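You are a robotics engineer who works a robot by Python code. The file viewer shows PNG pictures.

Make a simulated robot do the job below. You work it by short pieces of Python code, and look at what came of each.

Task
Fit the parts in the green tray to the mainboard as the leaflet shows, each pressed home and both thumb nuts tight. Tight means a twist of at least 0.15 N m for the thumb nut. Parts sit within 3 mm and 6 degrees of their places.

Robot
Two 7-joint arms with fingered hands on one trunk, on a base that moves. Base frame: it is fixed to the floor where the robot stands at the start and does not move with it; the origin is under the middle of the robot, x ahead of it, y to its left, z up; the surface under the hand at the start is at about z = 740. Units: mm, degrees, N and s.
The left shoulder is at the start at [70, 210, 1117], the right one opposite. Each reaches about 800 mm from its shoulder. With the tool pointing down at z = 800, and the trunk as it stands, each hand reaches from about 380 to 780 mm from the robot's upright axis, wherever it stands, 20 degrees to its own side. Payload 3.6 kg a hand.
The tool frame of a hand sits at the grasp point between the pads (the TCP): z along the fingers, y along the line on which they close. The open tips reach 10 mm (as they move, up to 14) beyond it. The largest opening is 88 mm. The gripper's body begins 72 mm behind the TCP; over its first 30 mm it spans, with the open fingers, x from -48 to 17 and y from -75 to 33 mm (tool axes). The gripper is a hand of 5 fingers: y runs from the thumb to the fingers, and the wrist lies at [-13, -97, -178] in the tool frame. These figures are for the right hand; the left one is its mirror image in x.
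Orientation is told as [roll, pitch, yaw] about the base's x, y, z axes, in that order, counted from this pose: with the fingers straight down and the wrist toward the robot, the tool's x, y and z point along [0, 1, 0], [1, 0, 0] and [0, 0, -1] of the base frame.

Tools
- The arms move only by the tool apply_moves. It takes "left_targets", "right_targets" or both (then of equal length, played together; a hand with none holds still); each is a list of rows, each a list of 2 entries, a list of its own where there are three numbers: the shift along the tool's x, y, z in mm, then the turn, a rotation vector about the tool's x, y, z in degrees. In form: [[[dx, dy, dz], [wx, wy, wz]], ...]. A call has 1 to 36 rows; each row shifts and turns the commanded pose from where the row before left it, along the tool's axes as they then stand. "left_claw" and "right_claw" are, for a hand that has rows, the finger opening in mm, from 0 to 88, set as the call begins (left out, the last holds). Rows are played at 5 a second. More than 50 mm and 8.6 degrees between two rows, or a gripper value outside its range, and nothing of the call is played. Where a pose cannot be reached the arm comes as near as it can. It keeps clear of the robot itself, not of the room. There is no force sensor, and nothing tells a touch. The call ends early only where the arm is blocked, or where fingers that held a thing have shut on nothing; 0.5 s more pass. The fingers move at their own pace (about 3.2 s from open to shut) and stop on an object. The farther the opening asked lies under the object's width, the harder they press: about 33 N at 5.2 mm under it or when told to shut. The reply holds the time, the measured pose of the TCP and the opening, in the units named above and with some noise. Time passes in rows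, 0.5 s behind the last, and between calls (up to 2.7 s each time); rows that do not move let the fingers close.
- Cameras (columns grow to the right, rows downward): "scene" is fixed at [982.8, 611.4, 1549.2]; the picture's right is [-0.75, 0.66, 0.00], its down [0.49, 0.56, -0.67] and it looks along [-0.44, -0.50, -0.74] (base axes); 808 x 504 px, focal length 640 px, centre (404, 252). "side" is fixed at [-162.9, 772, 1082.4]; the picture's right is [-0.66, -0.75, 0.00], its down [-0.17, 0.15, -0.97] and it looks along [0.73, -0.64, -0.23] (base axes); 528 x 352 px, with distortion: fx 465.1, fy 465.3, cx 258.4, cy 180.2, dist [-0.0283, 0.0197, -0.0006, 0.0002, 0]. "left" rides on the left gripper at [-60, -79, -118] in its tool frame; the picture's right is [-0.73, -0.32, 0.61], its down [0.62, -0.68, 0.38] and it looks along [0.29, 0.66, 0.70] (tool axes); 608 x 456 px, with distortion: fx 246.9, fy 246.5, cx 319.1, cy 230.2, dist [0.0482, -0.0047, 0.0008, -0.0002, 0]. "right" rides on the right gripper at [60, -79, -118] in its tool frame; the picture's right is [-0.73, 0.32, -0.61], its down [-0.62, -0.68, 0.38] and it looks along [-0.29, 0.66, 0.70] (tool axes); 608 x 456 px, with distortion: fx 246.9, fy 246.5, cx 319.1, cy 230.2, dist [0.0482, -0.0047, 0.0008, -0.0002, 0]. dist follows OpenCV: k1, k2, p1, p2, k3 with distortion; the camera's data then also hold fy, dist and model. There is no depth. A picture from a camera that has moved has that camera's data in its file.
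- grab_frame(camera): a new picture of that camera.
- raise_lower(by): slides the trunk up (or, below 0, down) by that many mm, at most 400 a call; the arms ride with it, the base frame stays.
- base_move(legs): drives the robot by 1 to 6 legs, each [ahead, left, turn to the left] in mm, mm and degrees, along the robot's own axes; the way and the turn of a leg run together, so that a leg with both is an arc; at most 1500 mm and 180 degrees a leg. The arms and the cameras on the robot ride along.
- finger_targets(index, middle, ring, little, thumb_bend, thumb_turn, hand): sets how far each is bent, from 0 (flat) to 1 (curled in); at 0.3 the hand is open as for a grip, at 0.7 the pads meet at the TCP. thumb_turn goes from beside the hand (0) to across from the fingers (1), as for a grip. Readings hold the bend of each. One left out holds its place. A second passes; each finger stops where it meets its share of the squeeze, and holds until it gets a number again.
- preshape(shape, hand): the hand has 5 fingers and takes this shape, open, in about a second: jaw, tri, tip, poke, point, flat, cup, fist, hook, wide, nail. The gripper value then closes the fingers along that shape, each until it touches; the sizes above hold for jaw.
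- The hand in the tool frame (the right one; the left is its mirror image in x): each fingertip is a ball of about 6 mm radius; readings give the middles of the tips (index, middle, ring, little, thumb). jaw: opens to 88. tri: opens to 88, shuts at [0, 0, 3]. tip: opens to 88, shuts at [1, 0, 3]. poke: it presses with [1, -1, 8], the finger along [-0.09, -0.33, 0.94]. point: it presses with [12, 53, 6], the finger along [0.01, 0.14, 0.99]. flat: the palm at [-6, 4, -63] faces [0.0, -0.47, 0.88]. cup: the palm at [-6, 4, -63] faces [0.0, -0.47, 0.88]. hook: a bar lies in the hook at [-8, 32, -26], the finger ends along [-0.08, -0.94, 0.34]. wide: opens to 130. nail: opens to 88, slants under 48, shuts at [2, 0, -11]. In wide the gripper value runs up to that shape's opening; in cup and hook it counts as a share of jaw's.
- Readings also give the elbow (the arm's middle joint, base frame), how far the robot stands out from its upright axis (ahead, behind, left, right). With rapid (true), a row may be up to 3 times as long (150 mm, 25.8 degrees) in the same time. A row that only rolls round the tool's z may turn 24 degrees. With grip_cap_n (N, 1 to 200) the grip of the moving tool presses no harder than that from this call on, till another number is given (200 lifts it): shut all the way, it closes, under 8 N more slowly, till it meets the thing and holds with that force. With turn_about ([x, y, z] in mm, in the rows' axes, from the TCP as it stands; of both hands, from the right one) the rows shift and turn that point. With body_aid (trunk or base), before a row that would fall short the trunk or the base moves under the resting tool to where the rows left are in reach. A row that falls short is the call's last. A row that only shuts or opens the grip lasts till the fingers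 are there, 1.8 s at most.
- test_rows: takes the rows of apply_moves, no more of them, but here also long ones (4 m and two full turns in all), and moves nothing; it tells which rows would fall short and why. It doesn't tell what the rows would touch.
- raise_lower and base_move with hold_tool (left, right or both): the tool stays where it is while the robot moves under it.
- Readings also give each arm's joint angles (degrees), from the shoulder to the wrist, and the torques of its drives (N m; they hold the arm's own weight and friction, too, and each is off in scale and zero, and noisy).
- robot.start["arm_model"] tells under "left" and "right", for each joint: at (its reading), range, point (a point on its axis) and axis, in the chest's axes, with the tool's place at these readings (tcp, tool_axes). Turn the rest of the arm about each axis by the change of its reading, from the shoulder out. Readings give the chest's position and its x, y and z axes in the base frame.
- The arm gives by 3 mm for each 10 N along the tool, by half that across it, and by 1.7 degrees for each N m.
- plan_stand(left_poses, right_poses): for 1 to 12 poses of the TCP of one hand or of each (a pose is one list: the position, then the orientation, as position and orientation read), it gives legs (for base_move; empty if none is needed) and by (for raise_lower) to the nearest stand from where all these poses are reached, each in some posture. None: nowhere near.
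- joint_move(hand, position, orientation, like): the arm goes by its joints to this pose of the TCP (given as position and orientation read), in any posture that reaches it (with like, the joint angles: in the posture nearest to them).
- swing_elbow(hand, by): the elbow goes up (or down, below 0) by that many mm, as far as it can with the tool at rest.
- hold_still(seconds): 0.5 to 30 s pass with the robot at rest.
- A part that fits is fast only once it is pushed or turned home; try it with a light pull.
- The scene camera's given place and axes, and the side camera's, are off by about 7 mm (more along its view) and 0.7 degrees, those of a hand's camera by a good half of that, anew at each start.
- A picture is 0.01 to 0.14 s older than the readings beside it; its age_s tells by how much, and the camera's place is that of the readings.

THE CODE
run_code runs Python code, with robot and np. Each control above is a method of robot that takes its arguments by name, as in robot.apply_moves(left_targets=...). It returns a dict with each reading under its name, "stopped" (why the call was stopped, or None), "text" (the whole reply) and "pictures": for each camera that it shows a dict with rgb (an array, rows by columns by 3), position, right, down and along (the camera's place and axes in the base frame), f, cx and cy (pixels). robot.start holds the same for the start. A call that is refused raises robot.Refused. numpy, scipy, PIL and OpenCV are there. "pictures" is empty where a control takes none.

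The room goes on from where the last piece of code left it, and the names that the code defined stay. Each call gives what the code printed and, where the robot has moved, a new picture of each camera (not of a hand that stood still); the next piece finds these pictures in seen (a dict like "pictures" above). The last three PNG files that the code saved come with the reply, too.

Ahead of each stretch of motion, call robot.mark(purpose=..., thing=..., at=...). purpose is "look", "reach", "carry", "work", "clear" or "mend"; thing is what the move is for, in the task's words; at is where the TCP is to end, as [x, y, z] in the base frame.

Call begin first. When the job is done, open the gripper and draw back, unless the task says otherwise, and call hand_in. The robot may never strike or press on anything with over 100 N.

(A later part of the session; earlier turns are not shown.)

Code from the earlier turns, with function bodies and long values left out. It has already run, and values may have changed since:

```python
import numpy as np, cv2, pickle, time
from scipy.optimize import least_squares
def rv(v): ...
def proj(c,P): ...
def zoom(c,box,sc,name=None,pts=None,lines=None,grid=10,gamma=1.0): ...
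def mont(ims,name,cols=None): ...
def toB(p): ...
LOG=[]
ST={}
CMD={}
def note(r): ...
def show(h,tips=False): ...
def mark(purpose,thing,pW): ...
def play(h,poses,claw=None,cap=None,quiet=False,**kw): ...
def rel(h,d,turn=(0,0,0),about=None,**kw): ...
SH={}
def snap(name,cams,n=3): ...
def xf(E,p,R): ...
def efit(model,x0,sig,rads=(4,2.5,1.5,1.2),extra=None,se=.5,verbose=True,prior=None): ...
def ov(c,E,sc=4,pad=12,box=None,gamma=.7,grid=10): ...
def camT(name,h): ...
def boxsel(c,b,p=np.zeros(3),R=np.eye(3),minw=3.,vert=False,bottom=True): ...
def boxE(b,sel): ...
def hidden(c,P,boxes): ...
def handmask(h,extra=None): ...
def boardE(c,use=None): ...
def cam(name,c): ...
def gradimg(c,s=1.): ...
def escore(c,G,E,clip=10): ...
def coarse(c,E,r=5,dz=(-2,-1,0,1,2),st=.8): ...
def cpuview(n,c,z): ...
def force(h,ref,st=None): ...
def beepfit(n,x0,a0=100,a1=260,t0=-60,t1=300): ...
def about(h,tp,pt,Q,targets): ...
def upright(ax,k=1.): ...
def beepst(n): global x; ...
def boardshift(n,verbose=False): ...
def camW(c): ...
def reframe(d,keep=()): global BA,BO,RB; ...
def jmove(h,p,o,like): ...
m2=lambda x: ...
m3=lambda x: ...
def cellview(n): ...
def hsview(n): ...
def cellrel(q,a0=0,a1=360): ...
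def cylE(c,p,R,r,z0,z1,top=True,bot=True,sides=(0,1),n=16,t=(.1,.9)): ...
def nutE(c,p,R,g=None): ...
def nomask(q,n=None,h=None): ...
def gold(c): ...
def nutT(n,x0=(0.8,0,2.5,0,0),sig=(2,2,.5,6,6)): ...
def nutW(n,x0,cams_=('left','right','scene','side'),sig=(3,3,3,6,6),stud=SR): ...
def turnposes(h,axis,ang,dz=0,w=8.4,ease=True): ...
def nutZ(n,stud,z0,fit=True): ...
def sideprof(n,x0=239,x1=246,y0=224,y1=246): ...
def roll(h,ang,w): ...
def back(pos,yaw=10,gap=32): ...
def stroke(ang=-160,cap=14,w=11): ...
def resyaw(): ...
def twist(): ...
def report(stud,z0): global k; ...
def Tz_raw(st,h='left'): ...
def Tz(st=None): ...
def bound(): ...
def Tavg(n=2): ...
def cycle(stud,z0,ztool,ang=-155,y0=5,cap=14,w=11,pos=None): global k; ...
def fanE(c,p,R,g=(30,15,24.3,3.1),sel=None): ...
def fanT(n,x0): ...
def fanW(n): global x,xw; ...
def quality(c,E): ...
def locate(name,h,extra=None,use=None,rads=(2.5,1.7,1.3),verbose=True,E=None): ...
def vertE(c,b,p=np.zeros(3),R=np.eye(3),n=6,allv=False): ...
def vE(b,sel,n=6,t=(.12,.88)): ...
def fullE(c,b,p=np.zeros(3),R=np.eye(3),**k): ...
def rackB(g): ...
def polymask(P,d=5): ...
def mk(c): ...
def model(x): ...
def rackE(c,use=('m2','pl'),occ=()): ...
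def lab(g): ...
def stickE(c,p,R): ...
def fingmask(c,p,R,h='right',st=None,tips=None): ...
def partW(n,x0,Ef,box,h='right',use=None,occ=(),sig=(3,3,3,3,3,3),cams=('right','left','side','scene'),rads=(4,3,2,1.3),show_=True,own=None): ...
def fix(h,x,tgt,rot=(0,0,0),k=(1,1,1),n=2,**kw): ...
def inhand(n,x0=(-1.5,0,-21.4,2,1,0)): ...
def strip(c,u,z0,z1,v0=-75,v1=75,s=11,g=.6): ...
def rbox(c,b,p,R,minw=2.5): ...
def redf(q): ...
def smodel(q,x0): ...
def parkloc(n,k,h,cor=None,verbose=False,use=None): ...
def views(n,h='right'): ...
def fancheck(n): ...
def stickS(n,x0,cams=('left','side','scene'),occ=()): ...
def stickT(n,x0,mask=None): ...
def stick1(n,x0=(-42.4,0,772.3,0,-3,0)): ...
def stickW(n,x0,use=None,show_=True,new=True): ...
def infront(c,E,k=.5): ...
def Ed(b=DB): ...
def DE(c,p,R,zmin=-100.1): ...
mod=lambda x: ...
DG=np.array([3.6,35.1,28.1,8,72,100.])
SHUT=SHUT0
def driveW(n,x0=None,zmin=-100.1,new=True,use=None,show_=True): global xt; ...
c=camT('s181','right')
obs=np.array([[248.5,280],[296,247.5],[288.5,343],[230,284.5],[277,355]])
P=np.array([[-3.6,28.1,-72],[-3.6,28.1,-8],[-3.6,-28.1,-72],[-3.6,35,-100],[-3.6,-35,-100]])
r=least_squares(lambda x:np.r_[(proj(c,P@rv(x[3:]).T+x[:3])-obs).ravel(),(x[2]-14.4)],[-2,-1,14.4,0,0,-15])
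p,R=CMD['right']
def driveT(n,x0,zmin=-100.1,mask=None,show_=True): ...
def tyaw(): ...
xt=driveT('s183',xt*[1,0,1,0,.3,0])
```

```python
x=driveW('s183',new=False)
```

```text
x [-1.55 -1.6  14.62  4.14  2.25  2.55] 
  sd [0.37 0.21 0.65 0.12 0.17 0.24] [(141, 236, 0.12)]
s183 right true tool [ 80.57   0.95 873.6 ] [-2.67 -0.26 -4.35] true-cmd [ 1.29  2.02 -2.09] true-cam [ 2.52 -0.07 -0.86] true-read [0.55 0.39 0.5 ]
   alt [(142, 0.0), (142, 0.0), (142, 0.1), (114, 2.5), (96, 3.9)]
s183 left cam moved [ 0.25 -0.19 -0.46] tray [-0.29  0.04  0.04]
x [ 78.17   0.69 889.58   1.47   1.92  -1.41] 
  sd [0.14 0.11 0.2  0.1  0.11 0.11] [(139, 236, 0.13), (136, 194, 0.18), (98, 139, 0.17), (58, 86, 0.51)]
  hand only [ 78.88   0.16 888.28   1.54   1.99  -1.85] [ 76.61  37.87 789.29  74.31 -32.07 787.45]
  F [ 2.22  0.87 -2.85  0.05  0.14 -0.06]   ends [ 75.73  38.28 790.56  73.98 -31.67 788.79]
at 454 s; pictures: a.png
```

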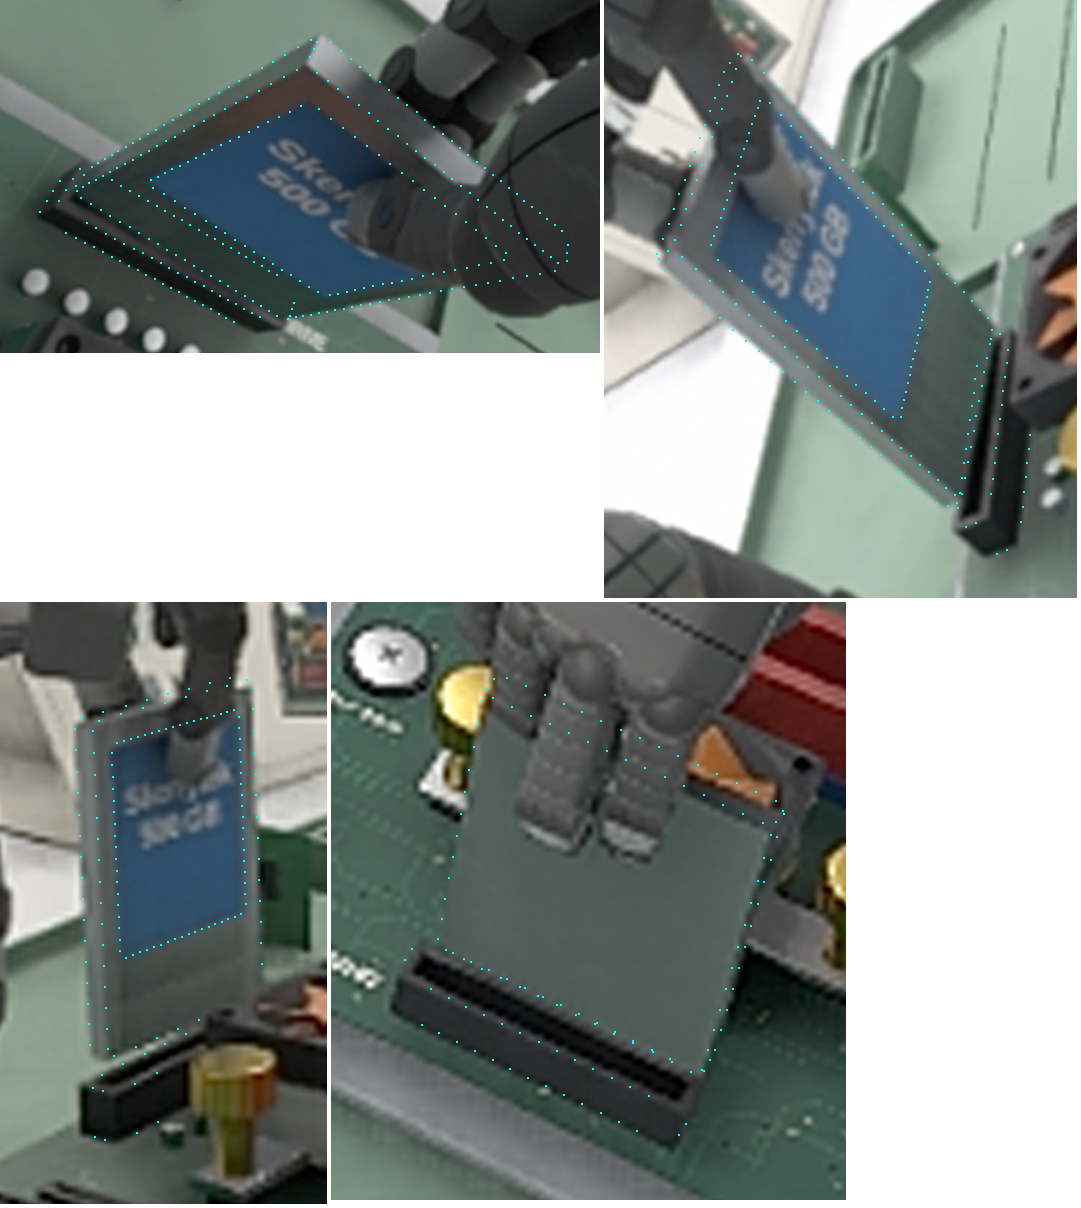

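```python
mark('carry','drive',[79,0,850])
fix('right',x,[77.2,0,883.5],n=3,quiet=True); print(tyaw(),ST['right_fingertips'])
x=driveW('s184')
```

```text
-4.9 [[6.8, 6.0, 3.7], [-7.3, 4.8, 3.3], [-21.0, -3.7, -55.5], [-31.0, -5.3, -59.1], [0.1, -8.6, 2.2]]
x [-2.01 -0.82 14.6   2.68  0.85 -2.09] 
  sd [0.35 0.19 0.62 0.1  0.15 0.25] [(149, 233, 0.13)]
s184 right true tool [ 80.27  -0.67 866.63] [-3.99 -2.35 -3.23] true-cmd [ 1.45  1.42 -3.07] true-cam [ 0.32  0.75 -0.33] true-read [0.64 0.43 0.03]
   alt [(140, 0.0), (139, 0.2), (137, 0.9), (134, 1.0), (115, 2.2)]
s184 left cam moved [ 0.26 -0.4  -0.59] tray [-0.21  0.04  0.03]
x [ 76.83   0.18 882.42  -1.39  -1.75  -5.03] 
  sd [0.14 0.1  0.17 0.09 0.1  0.11] [(150, 233, 0.17), (133, 189, 0.17), (102, 139, 0.18), (59, 86, 0.35)]
  hand only [ 77.67  -0.32 881.16  -1.3   -1.53  -5.37] [ 83.52  32.12 780.47  76.95 -37.55 781.97]
  F [ 2.55  1.07 -2.84  0.02  0.23  0.  ]   ends [ 82.86  32.47 781.69  76.7  -37.24 783.3 ]
at 456 s; pictures: scene, right, side, a.png
```

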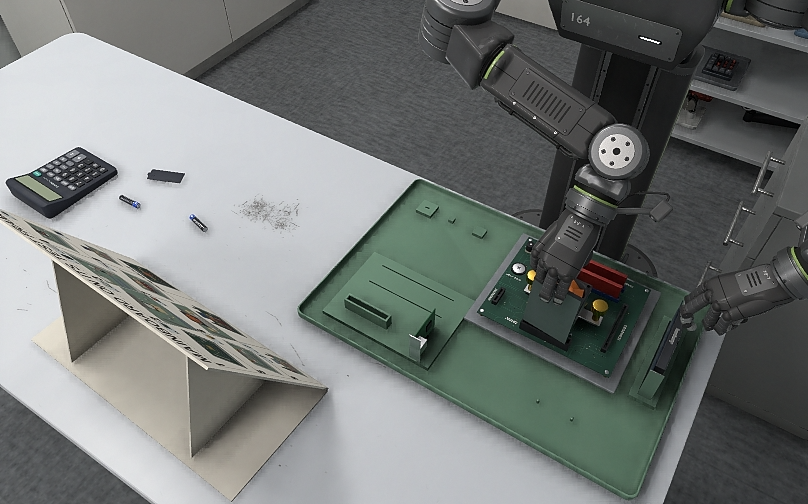

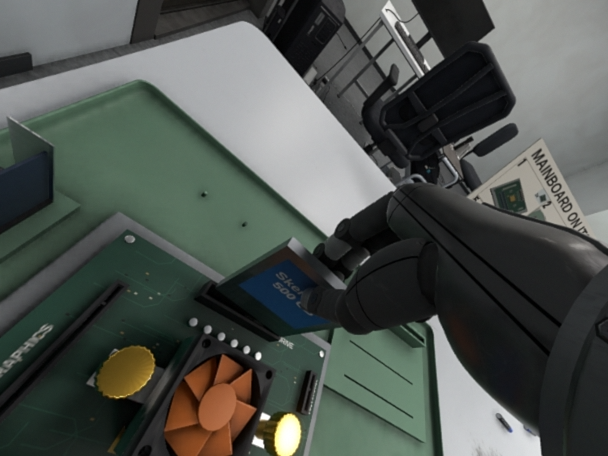

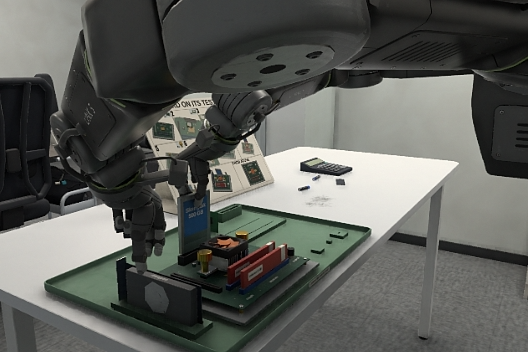

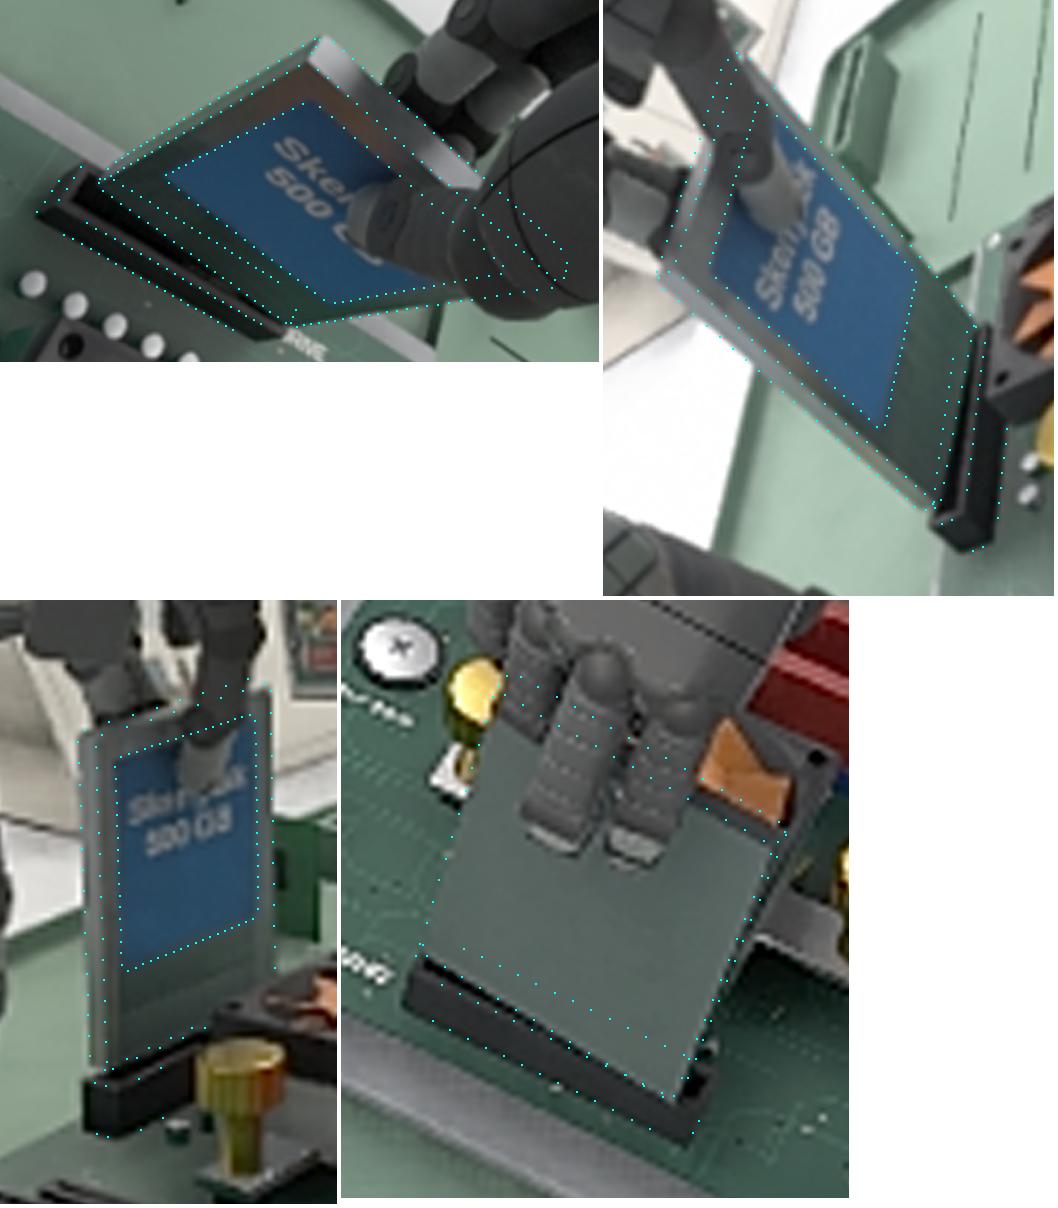

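```python
p,R=CMD['right']
play('right',[(p+[0,0,.8],R),(p+[0,0,1.5],R)],claw=0,cap=5,quiet=True)
for i in range(3):
    if i: note(robot.hold_still(seconds=.5))
    t=ST['right_fingertips']; print(ST['t'],tyaw(),t[0],t[1],t[4],ST['right_finger_gap'])
    snap('s185',['right','left','scene','side']); xt=driveT('s185',xt)
```

```text
456.5 -4.4 [8.2, 6.0, 4.2] [-7.4, 4.8, 3.3] [0.4, -10.1, 3.5] 2.4
x [-2.18  0.24 14.3   0.59  0.58 -3.08] 
  sd [0.32 0.17 0.57 0.1  0.14 0.25] [(150, 230, 0.12)]
457.0 -4.4 [8.2, 6.0, 4.2] [-7.4, 4.8, 3.3] [0.4, -10.1, 3.5] 2.7
x [-2.18  0.24 14.27  0.53  0.56 -3.15] 
  sd [0.32 0.17 0.56 0.1  0.14 0.25] [(148, 229, 0.13)]
457.5 1.8 [8.1, 5.3, 3.8] [-7.4, 5.8, 2.8] [-0.3, -10.0, 3.1] 2.9
x [-2.24  0.26 14.38  0.58  0.63 -3.04] 
  sd [0.33 0.18 0.58 0.1  0.14 0.25] [(150, 230, 0.13)]
at 458 s; pictures: scene, side, a.png
```

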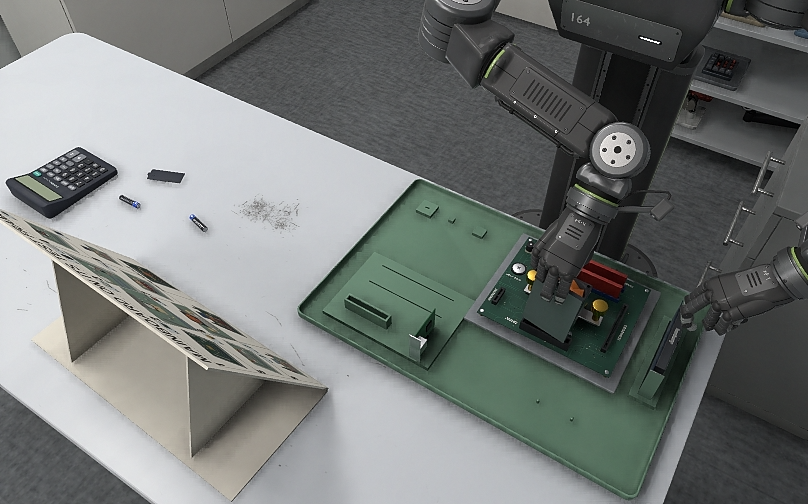

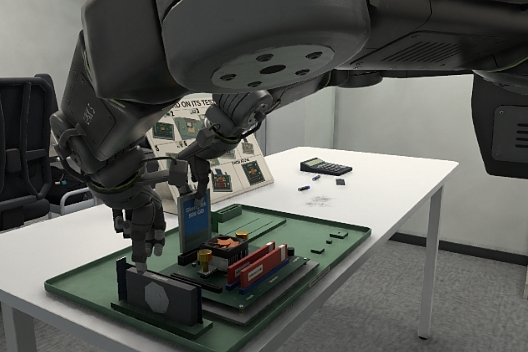

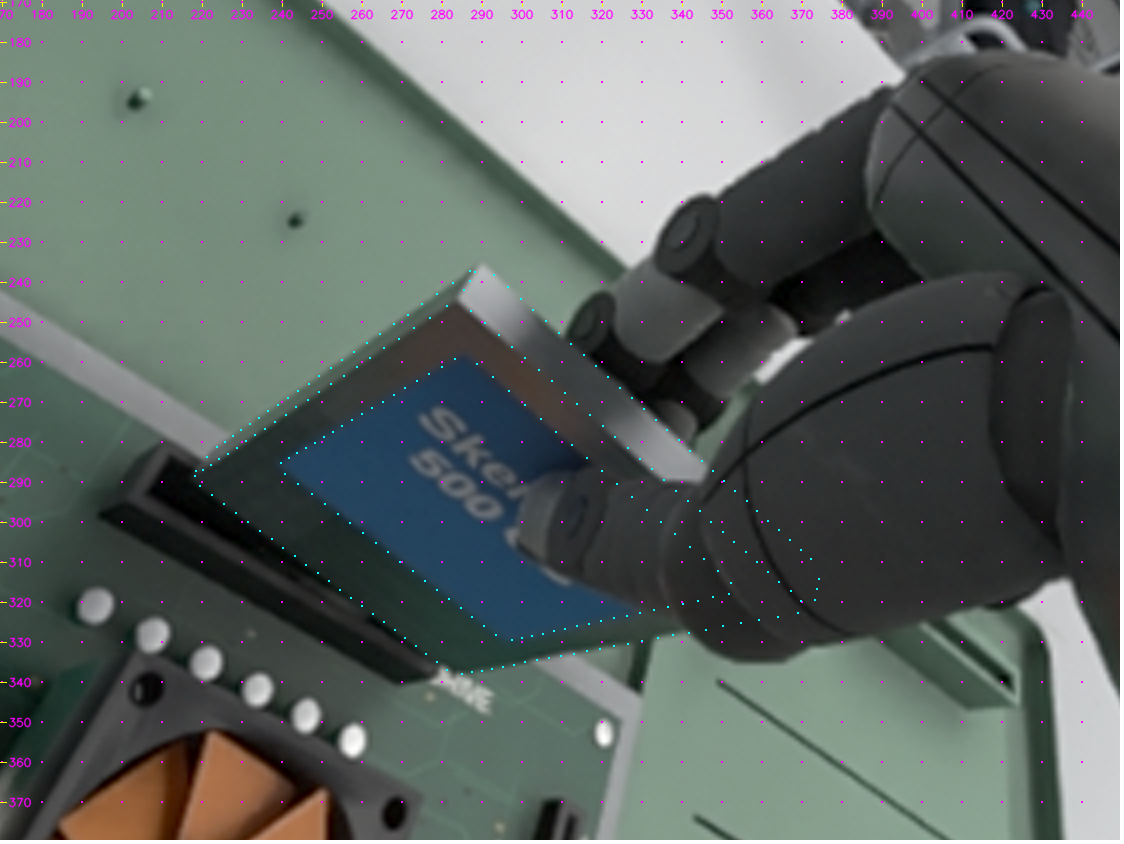

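```python
x=driveW('s185',new=False,show_=False)
fix('right',x,[77.1,0,883.3],n=3,quiet=True)
x=driveW('s186')
```

```text
x [-2.26  0.26 14.39  0.58  0.62 -3.05] 
  sd [0.33 0.18 0.58 0.1  0.14 0.25] [(150, 230, 0.12)]
s185 right true tool [ 79.16  -0.3  868.57] [-3.9 -2.4 -3.2] true-cmd [ 0.34  1.78 -2.63] true-cam [ 1.63  0.81 -0.38] true-read [-0.33  1.27 -2.03]
   alt [(136, 0.0), (134, 0.3), (134, 0.4), (127, 1.1), (110, 2.1)]
s185 left cam moved [ 0.19 -0.24 -0.55] tray [-0.22  0.04  0.03]
x [ 75.75   1.47 883.77  -3.38  -1.93  -6.03] 
  sd [0.13 0.1  0.16 0.09 0.1  0.12] [(150, 230, 0.13), (132, 191, 0.19), (98, 139, 0.21), (61, 86, 0.42)]
  hand only [ 76.38   1.1  882.8   -3.3   -1.79  -6.34] [ 83.06  29.9  781.06  75.28 -39.55 784.97]
  F [ 3.11  0.87 -2.95  0.02  0.21 -0.02]   ends [ 82.51  30.16 782.    75.1  -39.33 785.99]
x [-1.88  0.02 14.61  1.37  2.31 -2.66] 
  sd [0.34 0.19 0.6  0.11 0.16 0.27] [(147, 232, 0.11)]
s186 right true tool [ 81.31  -0.56 868.75] [-0.84 -0.45  2.88] true-cmd [ 1.25  1.93 -1.71] true-cam [ 0.32  0.98 -0.22] true-read [-1.38  0.08  1.05]
   alt [(132, 0.0), (132, 0.4), (132, 0.2), (98, 2.1), (82, 2.3)]
s186 left cam moved [ 0.24 -0.27 -0.68] tray [-0.22  0.05  0.03]
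x [ 78.74  -0.18 884.23   0.46   1.83   0.57] 
  sd [0.13 0.09 0.17 0.09 0.11 0.12] [(149, 232, 0.13), (130, 188, 0.2), (95, 139, 0.17), (60, 86, 0.28)]
  hand only [ 79.31  -0.42 883.34   0.49   1.86   0.2 ] [ 75.94  35.42 783.7   76.18 -34.57 783.09]
  F [ 2.87  0.9  -2.92  0.02  0.14 -0.05]   ends [ 75.19  35.6  784.57  75.87 -34.39 783.99]
at 459 s; pictures: scene, right, side, a.png
```

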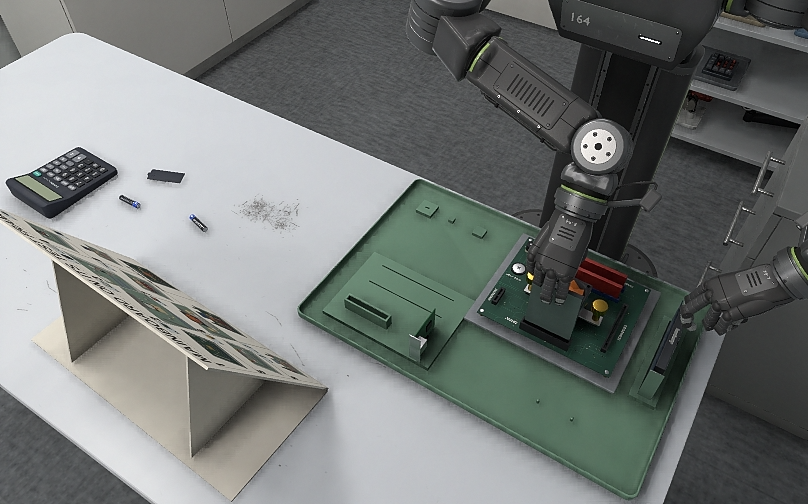

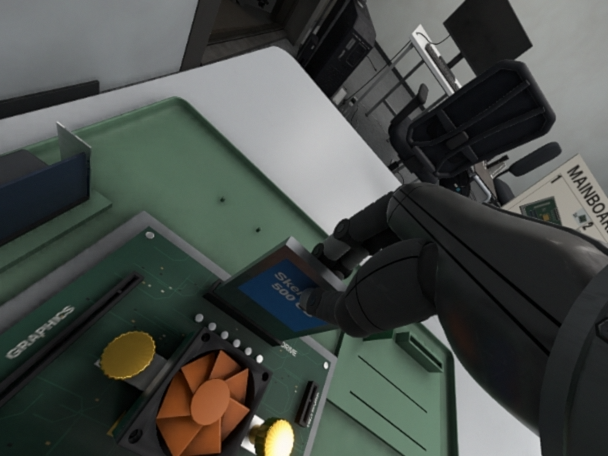

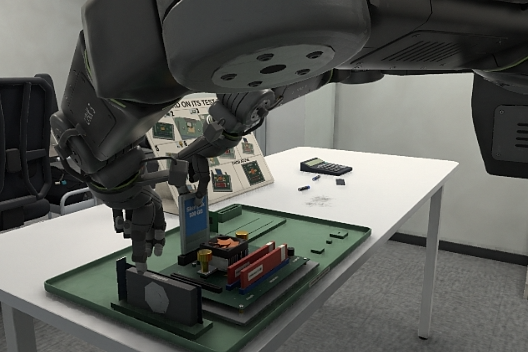

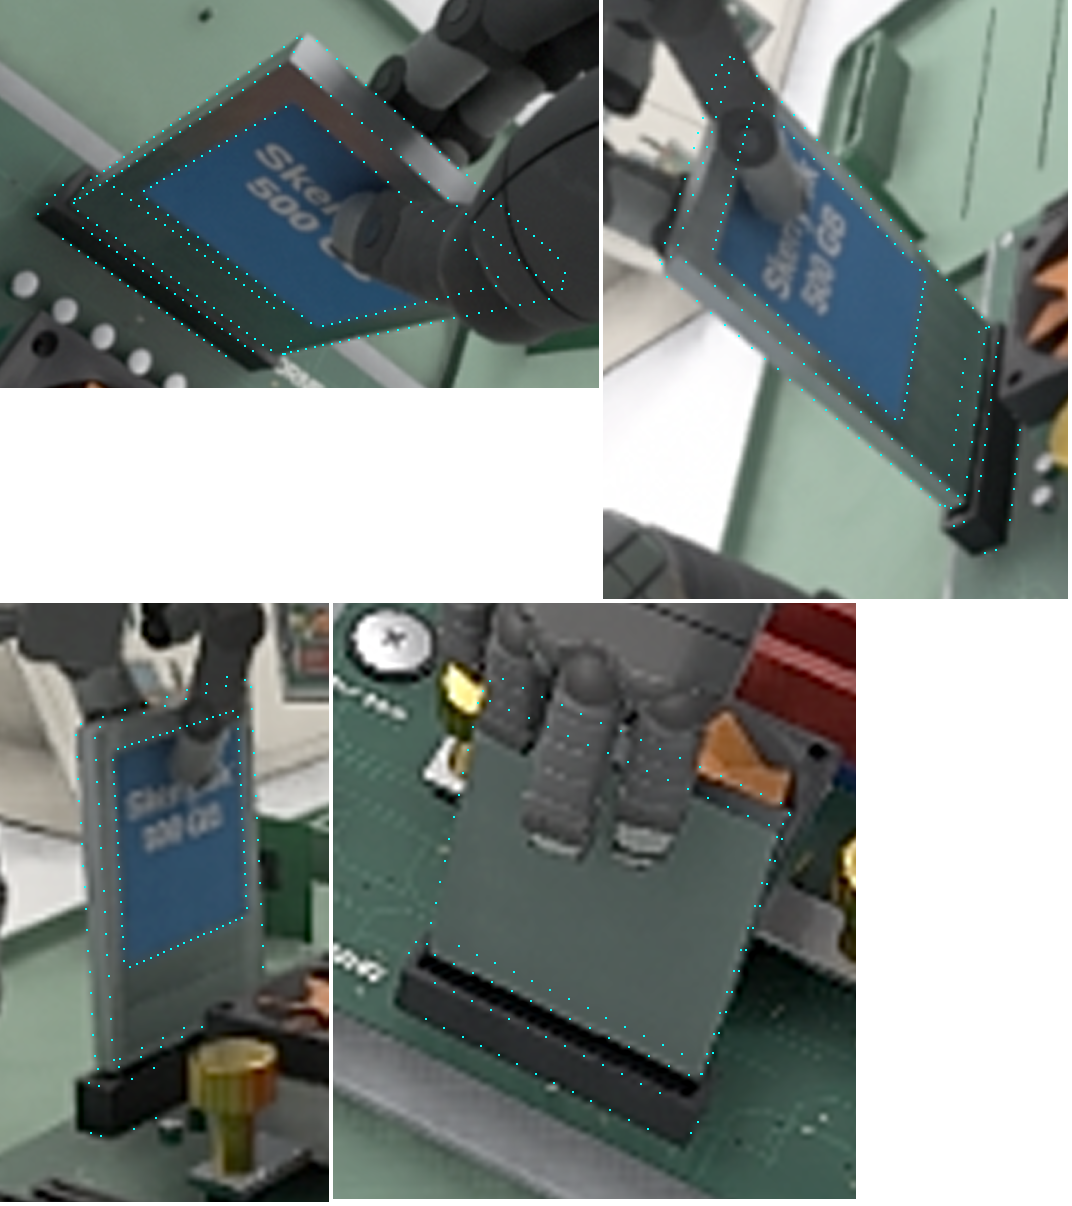

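```python
rel('right',[0,0,-2.8],turn=(-.3,-.8,-.4),about=x[:3],n=3,quiet=True)
x=driveW('s187')
```

```text
x [-1.74 -0.05 14.41  1.39  2.45 -2.79] 
  sd [0.34 0.18 0.59 0.11 0.16 0.27] [(148, 232, 0.12)]
s187 right true tool [ 81.15   0.01 866.14] [-0.78 -1.38  2.9 ] true-cmd [ 0.92  2.58 -1.55] true-cam [1.97 1.62 0.05] true-read [-1.27  0.16  1.04]
   alt [(122, 0.0), (121, 0.8), (120, 0.4), (95, 1.8), (85, 2.5)]
s187 left cam moved [ 0.26 -0.16 -0.65] tray [-0.24  0.03  0.03]
x [ 78.33   0.34 881.59   0.55   0.88   0.44] 
  sd [0.14 0.09 0.18 0.1  0.12 0.12] [(148, 232, 0.11), (124, 187, 0.22), (95, 139, 0.17), (61, 86, 0.35)]
  hand only [ 79.06   0.05 880.51   0.62   1.08   0.11] [ 77.12  36.13 780.91  77.24 -33.87 780.15]
  F [ 1.14 -0.04 -0.96  0.05  0.21  0.02]   ends [ 76.52  36.29 781.94  77.05 -33.71 781.27]
at 460 s; pictures: scene, right, side, a.png
```

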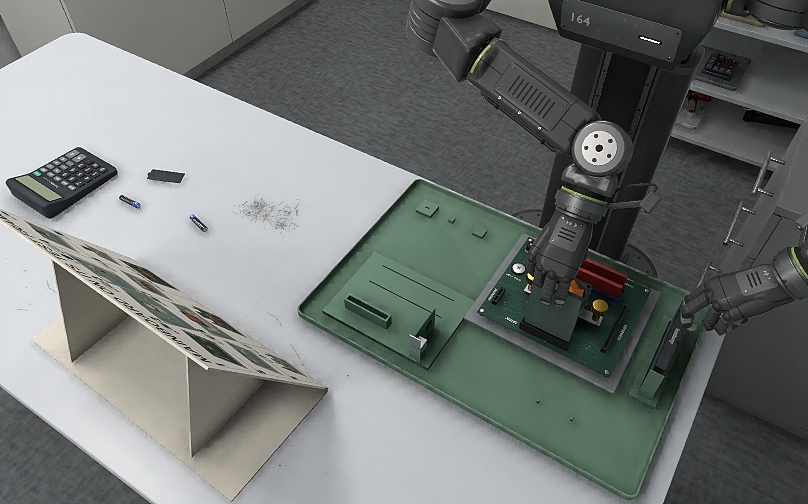

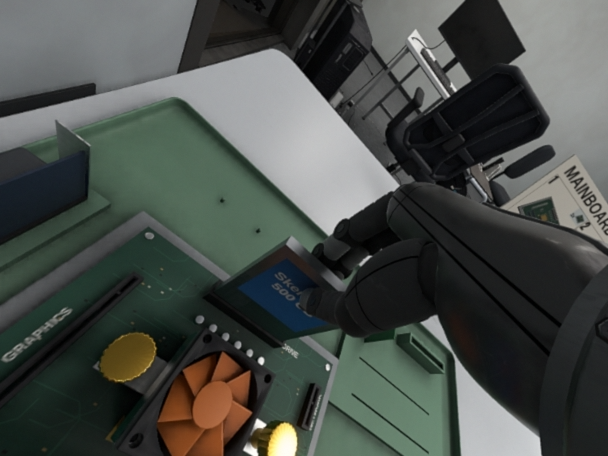

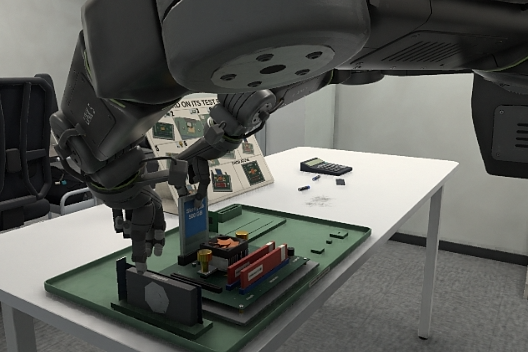

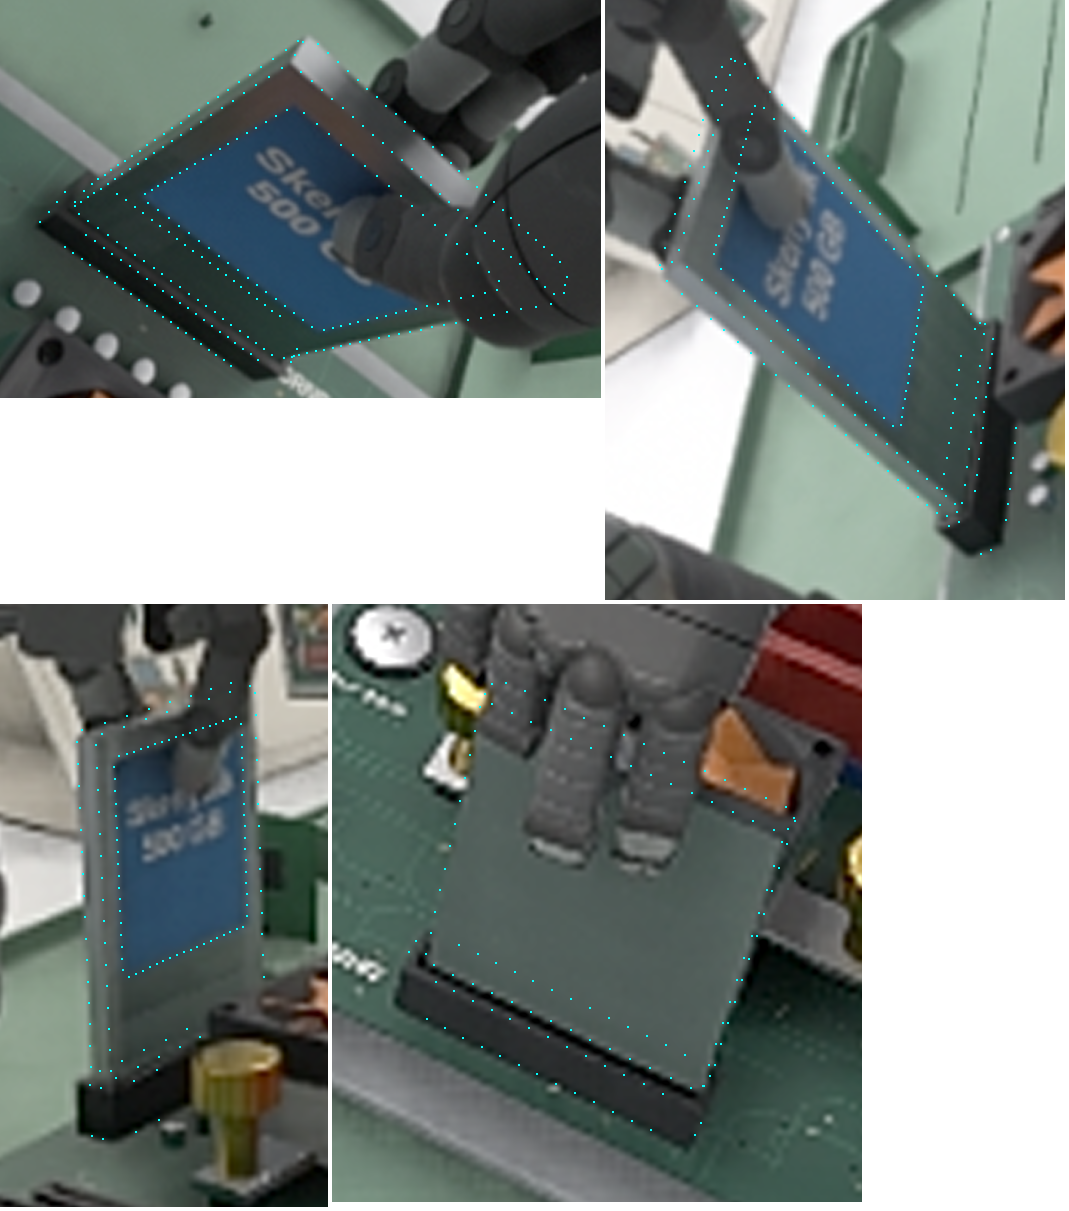

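```python
ref=dict(ST)
p,R=CMD['right']; Q=rv([-.6,-.1,-.2]); p1=x[:3]+Q@(p-x[:3])+[0,-.5,0]
play('right',[(p1+[0,0,-.2],Q@R),(p1+[0,0,-.6],Q@R),(p1+[0,0,-1.8],Q@R),(p1+[0,0,-3.2],Q@R),(p1+[0,0,-4.6],Q@R)],quiet=True)
x=driveW('s188',zmin=-95)
```

```text
x [-2.1  -0.32 14.47  1.81  1.93 -2.03] 
  sd [0.36 0.19 0.64 0.11 0.18 0.29] [(123, 205, 0.09)]
s188 right true tool [ 81.59  -1.27 860.73] [-1.31 -1.59  2.41] true-cmd [ 1.34  1.96 -2.39] true-cam [1.1  1.81 0.59] true-read [0.15 0.78 1.23]
   alt [(135, 0.0), (134, 0.7), (134, 0.6), (107, 3.8), (101, 2.5)]
s188 left cam moved [ 0.34 -0.23 -0.5 ] tray [-0.25  0.04  0.03]
x [ 78.44  -1.05 876.24   0.46   0.24   0.7 ] 
  sd [0.16 0.1  0.22 0.1  0.14 0.13] [(122, 205, 0.12), (109, 168, 0.18), (86, 130, 0.15), (39, 67, 0.46)]
  hand only [ 79.09  -1.36 875.15   0.53   0.33   0.37] [ 78.28  34.55 775.47  78.74 -35.45 774.83]
  F [ 1.01  0.28 -1.24  0.02 -0.04 -0.05]   ends [ 77.58  34.75 776.53  78.43 -35.25 775.96]
at 461 s; pictures: scene, right, side, a.png
```

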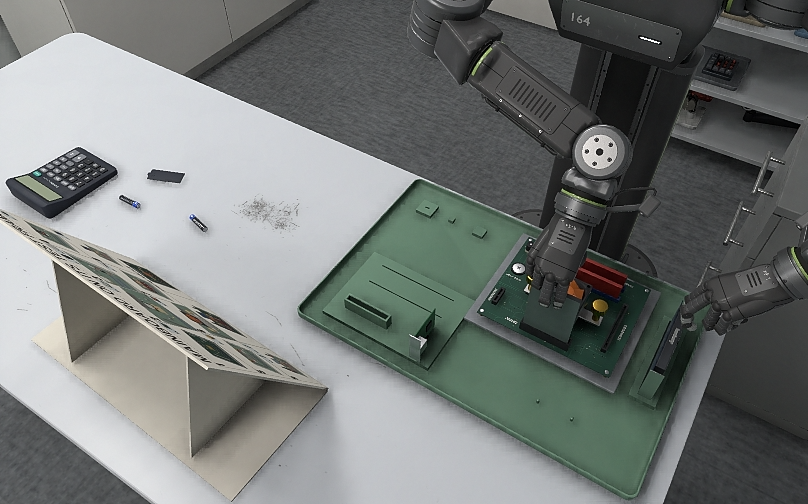

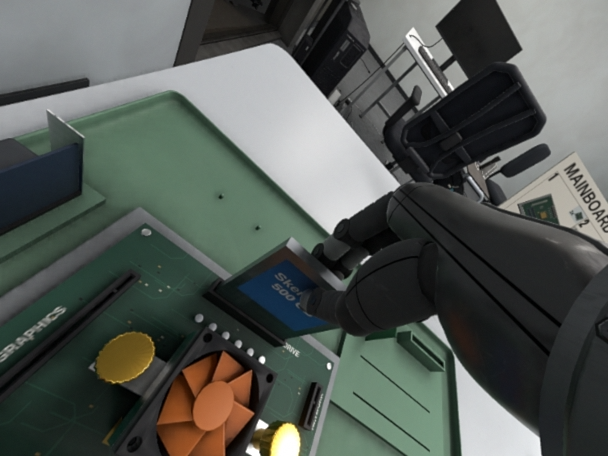

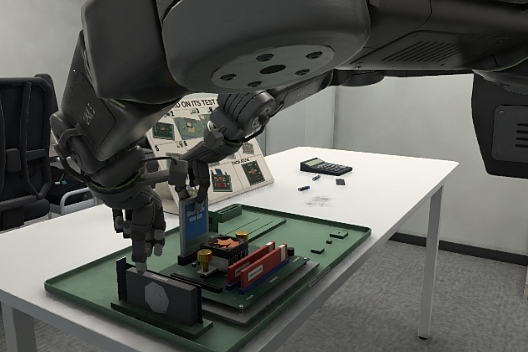

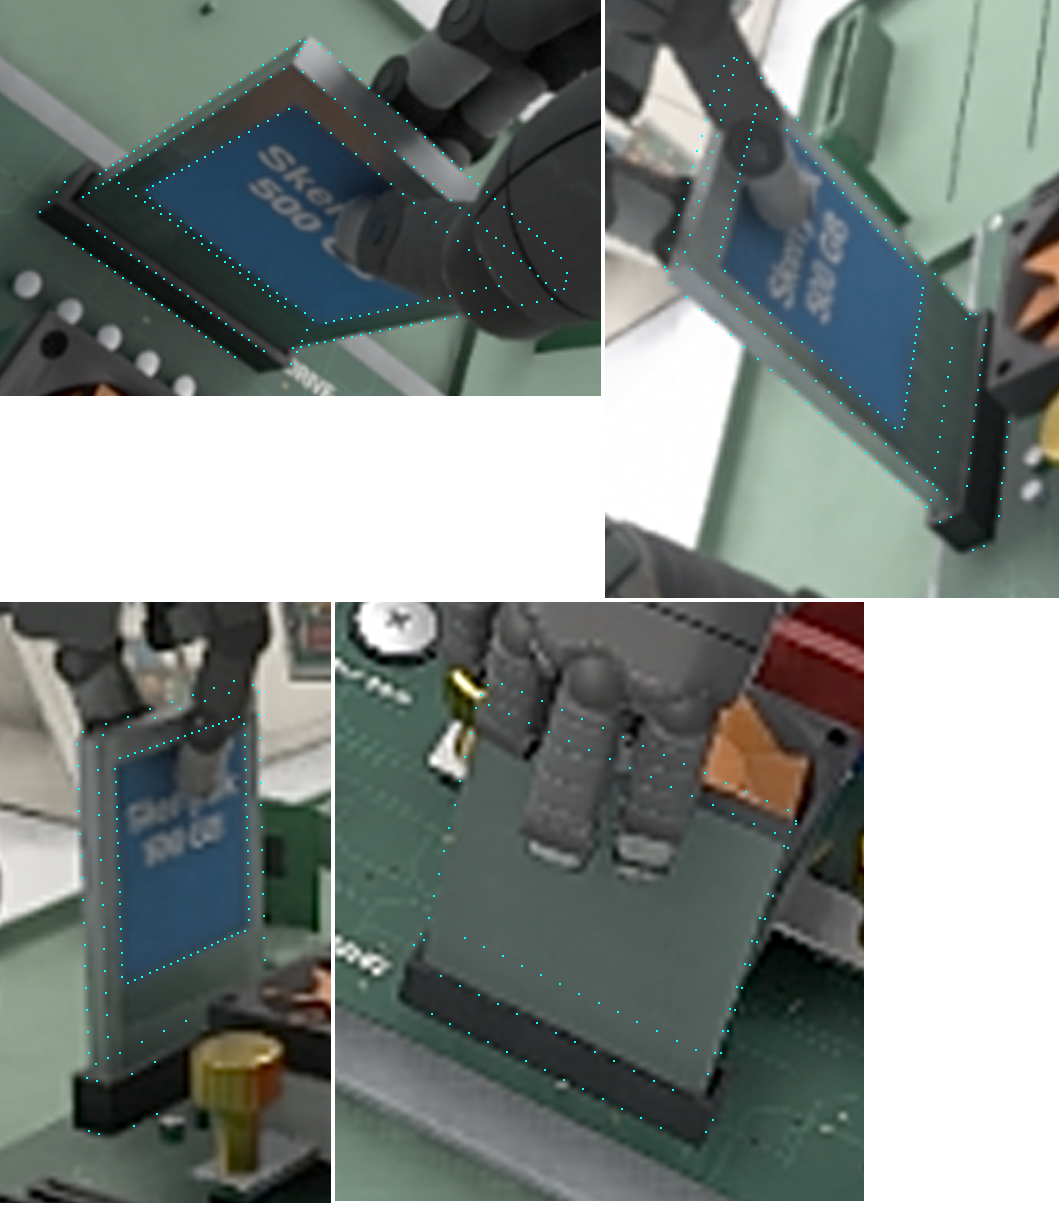

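```python
mark('work','drive',[80,-1,848])
rel('right',[-.9,.6,-7.5],n=5,claw=0,cap=10,quiet=True)
x=driveW('s189',zmin=-88)
```

```text
x [-1.98 -0.74 15.    1.77  1.71 -2.08] 
  sd [0.39 0.21 0.69 0.13 0.22 0.32] [(116, 199, 0.09)]
s189 right true tool [ 80.88  -0.91 853.2 ] [-1.49 -1.68  2.37] true-cmd [ 1.53  1.71 -2.42] true-cam [0.27 0.53 0.36] true-read [-0.06  0.36 -1.  ]
   alt [(139, 0.0), (130, 0.5), (110, 3.3), (107, 3.1), (97, 4.1)]
s189 left cam moved [ 0.25 -0.27 -0.48] tray [-0.2   0.04  0.02]
x [ 77.95  -1.09 869.06   0.19  -0.12   0.49] 
  sd [0.18 0.11 0.25 0.12 0.16 0.13] [(115, 199, 0.11), (100, 159, 0.14), (84, 128, 0.23), (38, 64, 0.47)]
  hand only [ 78.48  -1.37 868.15   0.31   0.01   0.27] [ 78.3   34.17 768.34  78.63 -35.82 767.96]
  F [ 0.98  0.12 -0.42  0.04  0.03 -0.04]   ends [ 77.87  34.24 769.17  78.46 -35.76 768.94]
at 462 s; pictures: scene, right, side, a.png
```

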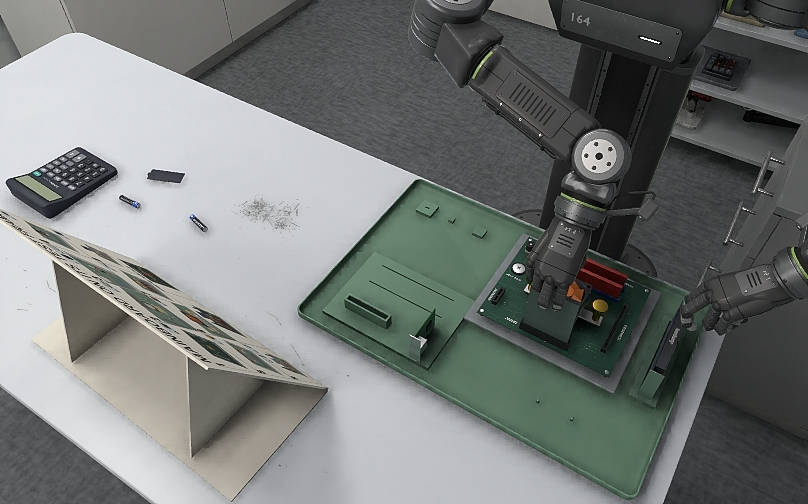

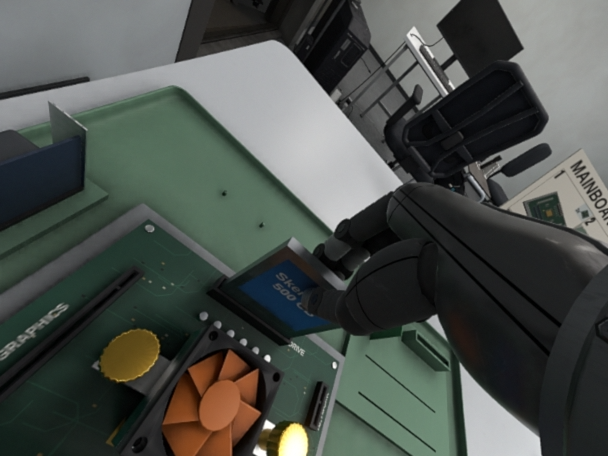

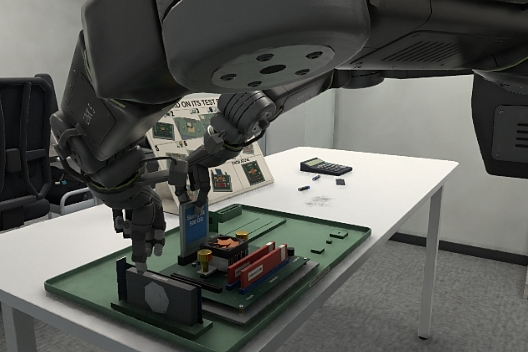

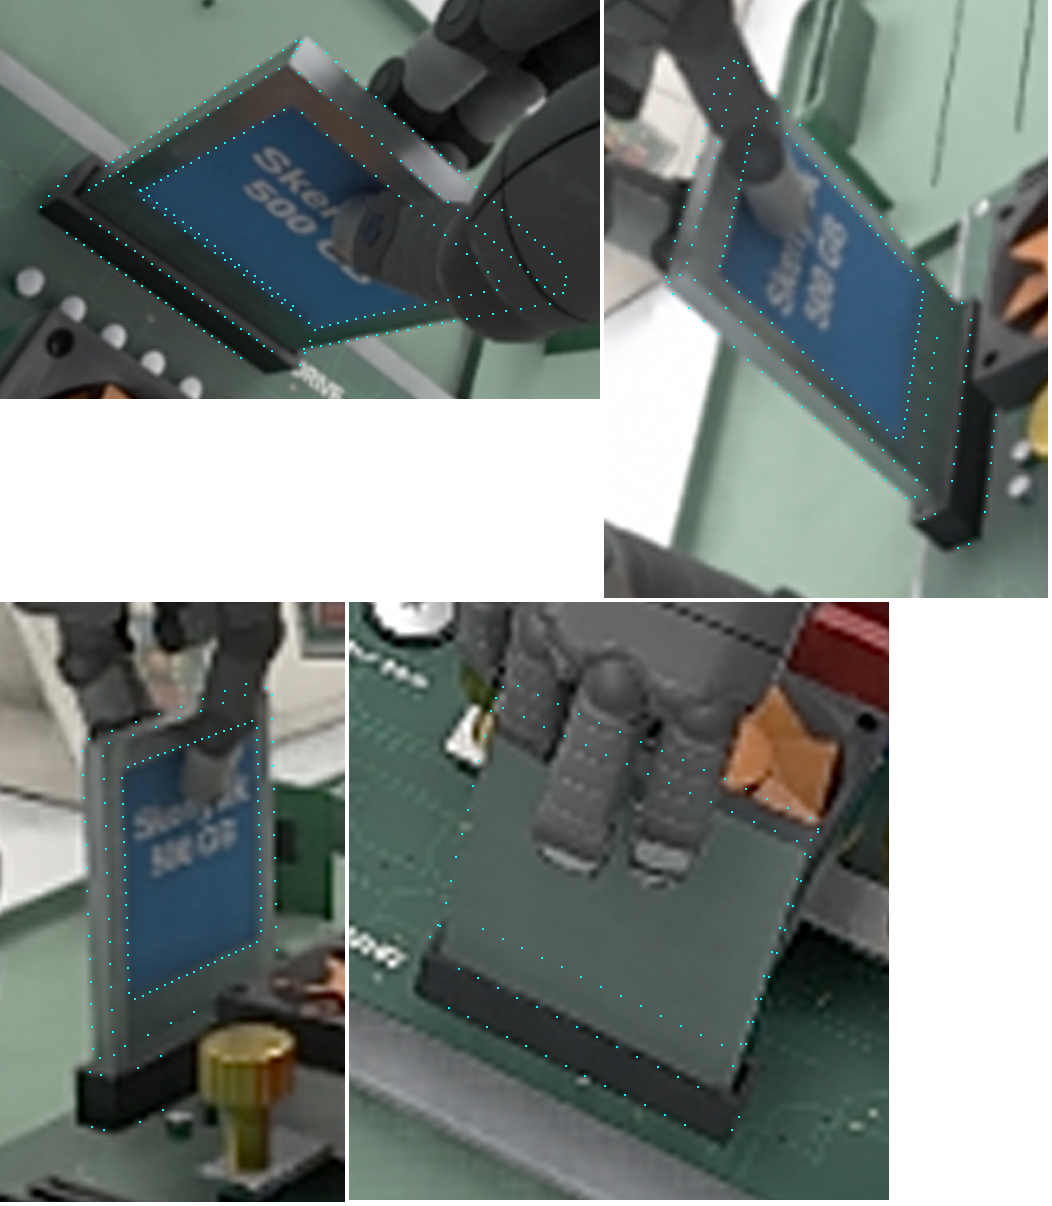

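```python
p,R=CMD['right']
play('right',[(p+[-.8,.8,-z],R) for z in (.5,2,3.5,5,6.5,8)],claw=0,cap=22,quiet=True)
x=driveW('s190',zmin=-85)
```

```text
x [-1.7  -0.12 15.28  1.02  1.45 -2.33] 
  sd [0.39 0.22 0.72 0.14 0.24 0.34] [(114, 197, 0.08)]
s190 right true tool [ 79.91   0.16 849.82] [-1.21 -1.71  2.41] true-cmd [1.37 1.99 2.2 ] true-cam [-0.06  0.56  0.85] true-read [0.62 0.64 1.22]
   alt [(134, 0.0), (132, 1.0), (128, 0.8), (110, 2.3), (82, 6.0)]
s190 left cam moved [-0.04 -0.45 -0.38] tray [-0.16  0.05  0.02]
x [ 77.     0.58 866.18  -0.21  -0.47   0.35] 
  sd [0.17 0.1  0.25 0.12 0.17 0.14] [(113, 197, 0.1), (100, 159, 0.15), (86, 127, 0.12), (37, 62, 0.36)]
  hand only [ 77.75   0.27 865.04  -0.15  -0.29   0.06] [ 78.21  35.02 764.95  78.29 -34.98 765.13]
  F [ 3.57  0.77  8.37 -0.07 -0.05 -0.03]   ends [ 77.61  35.22 766.06  78.04 -34.78 766.31]
at 464 s; pictures: scene, right, side, a.png
```

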